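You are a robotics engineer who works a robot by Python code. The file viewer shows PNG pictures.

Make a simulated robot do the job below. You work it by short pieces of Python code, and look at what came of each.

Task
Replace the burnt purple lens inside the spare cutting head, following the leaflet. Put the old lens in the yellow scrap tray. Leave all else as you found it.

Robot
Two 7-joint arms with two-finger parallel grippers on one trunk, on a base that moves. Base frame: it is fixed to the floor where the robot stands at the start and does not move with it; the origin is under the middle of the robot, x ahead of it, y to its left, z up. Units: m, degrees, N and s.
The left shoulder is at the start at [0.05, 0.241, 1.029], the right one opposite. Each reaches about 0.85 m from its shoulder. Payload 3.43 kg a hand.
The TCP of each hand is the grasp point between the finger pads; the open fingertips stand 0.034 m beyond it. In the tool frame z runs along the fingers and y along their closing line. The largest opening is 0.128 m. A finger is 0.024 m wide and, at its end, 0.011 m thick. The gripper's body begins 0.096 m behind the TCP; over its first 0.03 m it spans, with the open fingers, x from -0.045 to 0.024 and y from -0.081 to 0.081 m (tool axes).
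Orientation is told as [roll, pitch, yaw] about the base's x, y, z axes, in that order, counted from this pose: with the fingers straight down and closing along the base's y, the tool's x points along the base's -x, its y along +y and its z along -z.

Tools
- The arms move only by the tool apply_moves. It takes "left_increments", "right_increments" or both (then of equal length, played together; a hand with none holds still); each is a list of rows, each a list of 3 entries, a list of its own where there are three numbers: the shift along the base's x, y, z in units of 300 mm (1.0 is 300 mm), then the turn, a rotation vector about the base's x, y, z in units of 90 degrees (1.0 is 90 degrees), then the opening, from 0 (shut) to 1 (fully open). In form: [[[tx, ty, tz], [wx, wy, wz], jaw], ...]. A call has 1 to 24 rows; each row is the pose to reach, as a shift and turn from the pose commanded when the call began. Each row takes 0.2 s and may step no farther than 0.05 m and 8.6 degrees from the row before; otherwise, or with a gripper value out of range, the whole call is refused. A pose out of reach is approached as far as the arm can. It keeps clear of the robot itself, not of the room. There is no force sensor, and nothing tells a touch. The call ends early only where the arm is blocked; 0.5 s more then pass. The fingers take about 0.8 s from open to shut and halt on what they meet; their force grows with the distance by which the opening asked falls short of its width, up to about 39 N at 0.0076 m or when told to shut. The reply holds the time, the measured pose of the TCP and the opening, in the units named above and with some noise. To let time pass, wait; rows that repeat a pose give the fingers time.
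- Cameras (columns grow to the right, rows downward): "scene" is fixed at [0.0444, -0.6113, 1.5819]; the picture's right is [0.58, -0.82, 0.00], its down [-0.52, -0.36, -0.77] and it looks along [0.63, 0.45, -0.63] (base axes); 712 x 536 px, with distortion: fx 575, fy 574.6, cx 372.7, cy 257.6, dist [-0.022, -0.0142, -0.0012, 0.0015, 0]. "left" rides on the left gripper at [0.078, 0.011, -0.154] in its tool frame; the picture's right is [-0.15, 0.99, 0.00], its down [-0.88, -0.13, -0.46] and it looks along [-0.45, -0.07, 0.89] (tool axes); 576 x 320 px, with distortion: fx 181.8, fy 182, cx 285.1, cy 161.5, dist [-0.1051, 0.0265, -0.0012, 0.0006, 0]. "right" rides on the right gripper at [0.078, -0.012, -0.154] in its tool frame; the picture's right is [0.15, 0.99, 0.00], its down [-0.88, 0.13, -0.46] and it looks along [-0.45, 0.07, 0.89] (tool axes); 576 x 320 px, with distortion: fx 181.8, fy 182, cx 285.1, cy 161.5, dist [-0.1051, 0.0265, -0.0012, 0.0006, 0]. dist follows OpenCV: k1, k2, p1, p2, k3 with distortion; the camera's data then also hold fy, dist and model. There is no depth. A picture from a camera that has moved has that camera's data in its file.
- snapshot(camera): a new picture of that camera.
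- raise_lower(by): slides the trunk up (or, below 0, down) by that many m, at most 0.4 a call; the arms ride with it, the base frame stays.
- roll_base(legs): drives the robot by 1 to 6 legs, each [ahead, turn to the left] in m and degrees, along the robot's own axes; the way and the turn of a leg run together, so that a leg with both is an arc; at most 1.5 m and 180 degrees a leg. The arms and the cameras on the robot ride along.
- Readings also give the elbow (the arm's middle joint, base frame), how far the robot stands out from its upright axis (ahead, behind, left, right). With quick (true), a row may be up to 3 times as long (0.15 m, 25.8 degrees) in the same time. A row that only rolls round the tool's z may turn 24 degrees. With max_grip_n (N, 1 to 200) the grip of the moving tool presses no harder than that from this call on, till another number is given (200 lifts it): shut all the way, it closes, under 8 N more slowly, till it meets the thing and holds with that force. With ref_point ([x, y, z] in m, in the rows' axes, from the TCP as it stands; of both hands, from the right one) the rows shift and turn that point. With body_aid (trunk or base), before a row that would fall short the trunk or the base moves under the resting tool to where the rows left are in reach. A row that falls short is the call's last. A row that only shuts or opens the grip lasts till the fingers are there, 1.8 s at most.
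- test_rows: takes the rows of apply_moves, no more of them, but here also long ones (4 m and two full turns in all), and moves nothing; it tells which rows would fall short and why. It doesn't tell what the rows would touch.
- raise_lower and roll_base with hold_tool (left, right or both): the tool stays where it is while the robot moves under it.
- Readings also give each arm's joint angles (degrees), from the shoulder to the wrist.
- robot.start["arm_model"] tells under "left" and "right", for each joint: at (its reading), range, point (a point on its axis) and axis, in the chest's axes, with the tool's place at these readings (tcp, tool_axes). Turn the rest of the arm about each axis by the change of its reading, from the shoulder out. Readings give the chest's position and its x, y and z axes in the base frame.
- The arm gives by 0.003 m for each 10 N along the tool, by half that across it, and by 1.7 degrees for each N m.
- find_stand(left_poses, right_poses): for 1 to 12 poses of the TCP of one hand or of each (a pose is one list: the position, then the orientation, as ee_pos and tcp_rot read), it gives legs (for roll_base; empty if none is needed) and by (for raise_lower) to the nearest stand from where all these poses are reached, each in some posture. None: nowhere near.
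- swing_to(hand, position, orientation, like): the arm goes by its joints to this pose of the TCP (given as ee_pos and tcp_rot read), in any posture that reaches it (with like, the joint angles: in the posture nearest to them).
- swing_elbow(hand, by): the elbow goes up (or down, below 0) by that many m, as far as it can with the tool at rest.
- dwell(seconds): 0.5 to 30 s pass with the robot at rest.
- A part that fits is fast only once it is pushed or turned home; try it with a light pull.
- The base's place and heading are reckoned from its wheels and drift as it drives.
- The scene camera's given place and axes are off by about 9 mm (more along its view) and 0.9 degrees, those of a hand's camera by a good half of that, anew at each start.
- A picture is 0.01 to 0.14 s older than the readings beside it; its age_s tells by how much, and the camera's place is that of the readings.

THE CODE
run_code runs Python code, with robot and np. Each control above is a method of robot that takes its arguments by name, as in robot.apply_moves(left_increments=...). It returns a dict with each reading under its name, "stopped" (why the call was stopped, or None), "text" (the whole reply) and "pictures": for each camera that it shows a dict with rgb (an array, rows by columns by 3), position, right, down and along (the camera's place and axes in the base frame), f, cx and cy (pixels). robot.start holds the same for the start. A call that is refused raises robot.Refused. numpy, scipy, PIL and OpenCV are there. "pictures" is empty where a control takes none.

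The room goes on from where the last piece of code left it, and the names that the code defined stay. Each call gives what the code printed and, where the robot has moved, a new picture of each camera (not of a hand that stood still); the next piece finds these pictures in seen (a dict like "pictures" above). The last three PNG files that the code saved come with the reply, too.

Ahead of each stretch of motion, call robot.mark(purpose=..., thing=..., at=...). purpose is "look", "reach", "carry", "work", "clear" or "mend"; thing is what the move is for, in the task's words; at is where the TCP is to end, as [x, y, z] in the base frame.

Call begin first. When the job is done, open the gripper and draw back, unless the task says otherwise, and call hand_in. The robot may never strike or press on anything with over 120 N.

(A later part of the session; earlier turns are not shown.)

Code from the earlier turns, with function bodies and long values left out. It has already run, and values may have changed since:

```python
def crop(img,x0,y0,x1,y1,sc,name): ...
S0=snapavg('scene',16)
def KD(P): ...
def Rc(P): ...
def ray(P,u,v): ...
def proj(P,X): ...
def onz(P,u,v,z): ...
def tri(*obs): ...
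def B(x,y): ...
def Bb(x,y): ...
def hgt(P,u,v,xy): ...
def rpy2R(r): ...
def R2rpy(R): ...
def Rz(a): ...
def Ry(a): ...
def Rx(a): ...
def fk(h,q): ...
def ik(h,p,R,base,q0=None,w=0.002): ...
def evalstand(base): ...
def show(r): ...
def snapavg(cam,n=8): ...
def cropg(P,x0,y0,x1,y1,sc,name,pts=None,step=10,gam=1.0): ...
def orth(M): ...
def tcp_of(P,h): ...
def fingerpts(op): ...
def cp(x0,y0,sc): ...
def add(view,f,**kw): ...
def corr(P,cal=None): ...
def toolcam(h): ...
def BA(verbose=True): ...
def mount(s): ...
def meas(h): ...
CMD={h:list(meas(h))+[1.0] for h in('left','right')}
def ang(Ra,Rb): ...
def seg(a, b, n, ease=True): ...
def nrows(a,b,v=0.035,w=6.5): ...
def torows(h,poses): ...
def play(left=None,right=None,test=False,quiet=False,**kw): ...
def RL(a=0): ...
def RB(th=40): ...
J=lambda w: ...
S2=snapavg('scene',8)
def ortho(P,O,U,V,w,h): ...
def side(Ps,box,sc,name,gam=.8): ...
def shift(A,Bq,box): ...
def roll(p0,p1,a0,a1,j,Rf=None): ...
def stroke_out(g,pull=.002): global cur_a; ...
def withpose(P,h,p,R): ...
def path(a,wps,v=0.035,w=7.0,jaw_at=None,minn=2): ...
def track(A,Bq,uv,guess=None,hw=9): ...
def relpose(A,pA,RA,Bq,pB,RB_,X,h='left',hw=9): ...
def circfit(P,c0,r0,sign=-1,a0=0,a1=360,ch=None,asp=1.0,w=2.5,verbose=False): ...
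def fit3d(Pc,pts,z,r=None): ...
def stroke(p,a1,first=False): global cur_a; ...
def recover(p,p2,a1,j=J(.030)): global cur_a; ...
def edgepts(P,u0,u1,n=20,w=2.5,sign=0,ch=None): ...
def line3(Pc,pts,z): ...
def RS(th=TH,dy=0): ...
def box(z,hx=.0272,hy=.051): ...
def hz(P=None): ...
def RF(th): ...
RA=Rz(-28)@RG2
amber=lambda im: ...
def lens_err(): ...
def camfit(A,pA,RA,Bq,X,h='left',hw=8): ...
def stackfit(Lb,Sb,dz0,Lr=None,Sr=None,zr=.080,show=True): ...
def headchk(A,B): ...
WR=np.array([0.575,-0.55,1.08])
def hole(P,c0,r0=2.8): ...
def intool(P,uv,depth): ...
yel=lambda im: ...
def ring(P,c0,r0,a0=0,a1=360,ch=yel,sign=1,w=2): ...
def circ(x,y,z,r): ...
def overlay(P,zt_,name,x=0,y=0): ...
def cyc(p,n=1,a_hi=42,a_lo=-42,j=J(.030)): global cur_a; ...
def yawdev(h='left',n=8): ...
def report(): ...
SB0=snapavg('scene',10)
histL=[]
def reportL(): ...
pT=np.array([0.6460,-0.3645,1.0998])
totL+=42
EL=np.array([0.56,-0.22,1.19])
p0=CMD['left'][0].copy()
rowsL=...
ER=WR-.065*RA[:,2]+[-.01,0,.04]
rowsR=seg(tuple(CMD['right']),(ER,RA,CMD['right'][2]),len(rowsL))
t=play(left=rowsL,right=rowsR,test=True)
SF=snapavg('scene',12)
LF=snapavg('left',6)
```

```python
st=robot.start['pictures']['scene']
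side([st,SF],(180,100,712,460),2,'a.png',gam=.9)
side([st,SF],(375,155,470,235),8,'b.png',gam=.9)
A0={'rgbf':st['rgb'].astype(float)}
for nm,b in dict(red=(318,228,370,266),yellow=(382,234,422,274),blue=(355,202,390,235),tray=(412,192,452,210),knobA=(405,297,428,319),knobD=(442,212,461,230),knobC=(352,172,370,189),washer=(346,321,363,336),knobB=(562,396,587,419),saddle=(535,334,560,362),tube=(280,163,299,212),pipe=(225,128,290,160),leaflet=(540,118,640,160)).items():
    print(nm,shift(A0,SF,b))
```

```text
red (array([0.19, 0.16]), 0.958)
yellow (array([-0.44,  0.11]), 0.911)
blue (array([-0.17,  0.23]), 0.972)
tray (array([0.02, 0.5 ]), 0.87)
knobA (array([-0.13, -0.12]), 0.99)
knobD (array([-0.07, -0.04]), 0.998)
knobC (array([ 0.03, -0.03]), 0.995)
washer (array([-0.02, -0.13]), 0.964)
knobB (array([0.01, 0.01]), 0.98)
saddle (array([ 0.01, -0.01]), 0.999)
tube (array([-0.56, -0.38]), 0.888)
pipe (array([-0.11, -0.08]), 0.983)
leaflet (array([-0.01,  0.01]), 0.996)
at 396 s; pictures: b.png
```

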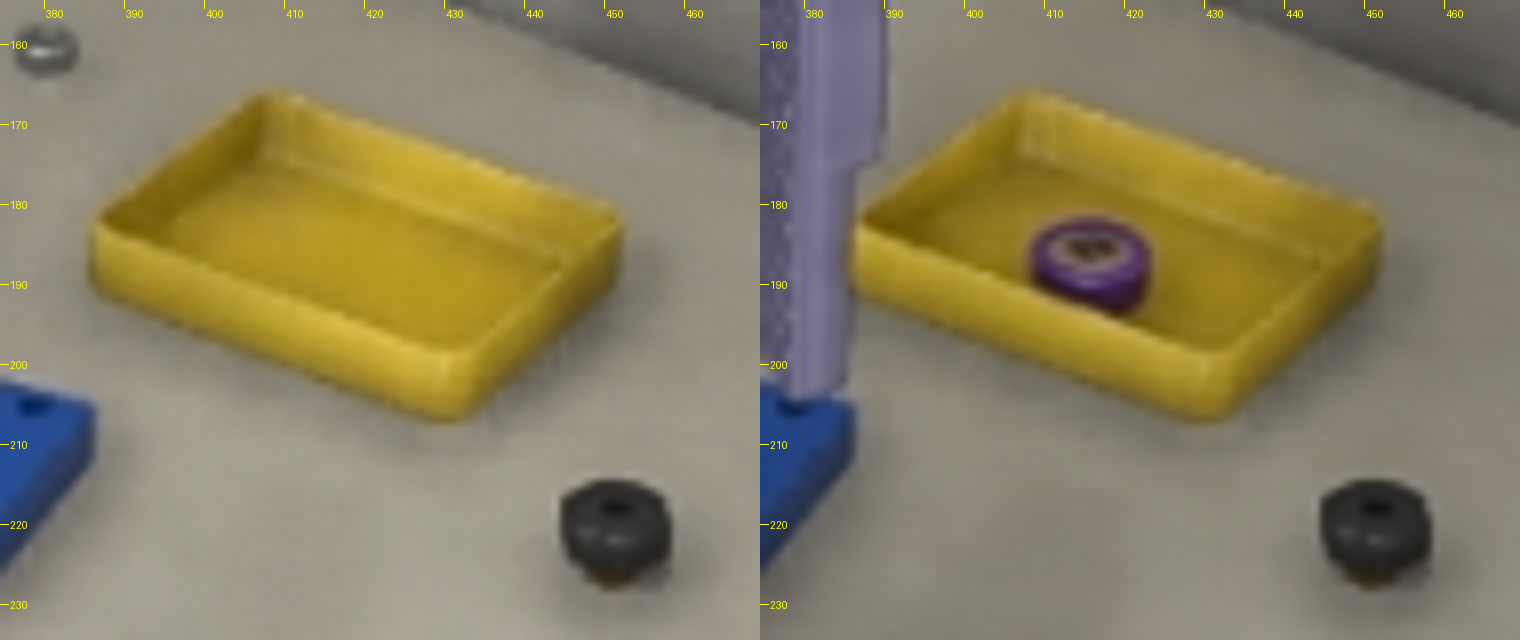

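Request:
hand_in()

```text
Handed in.
```

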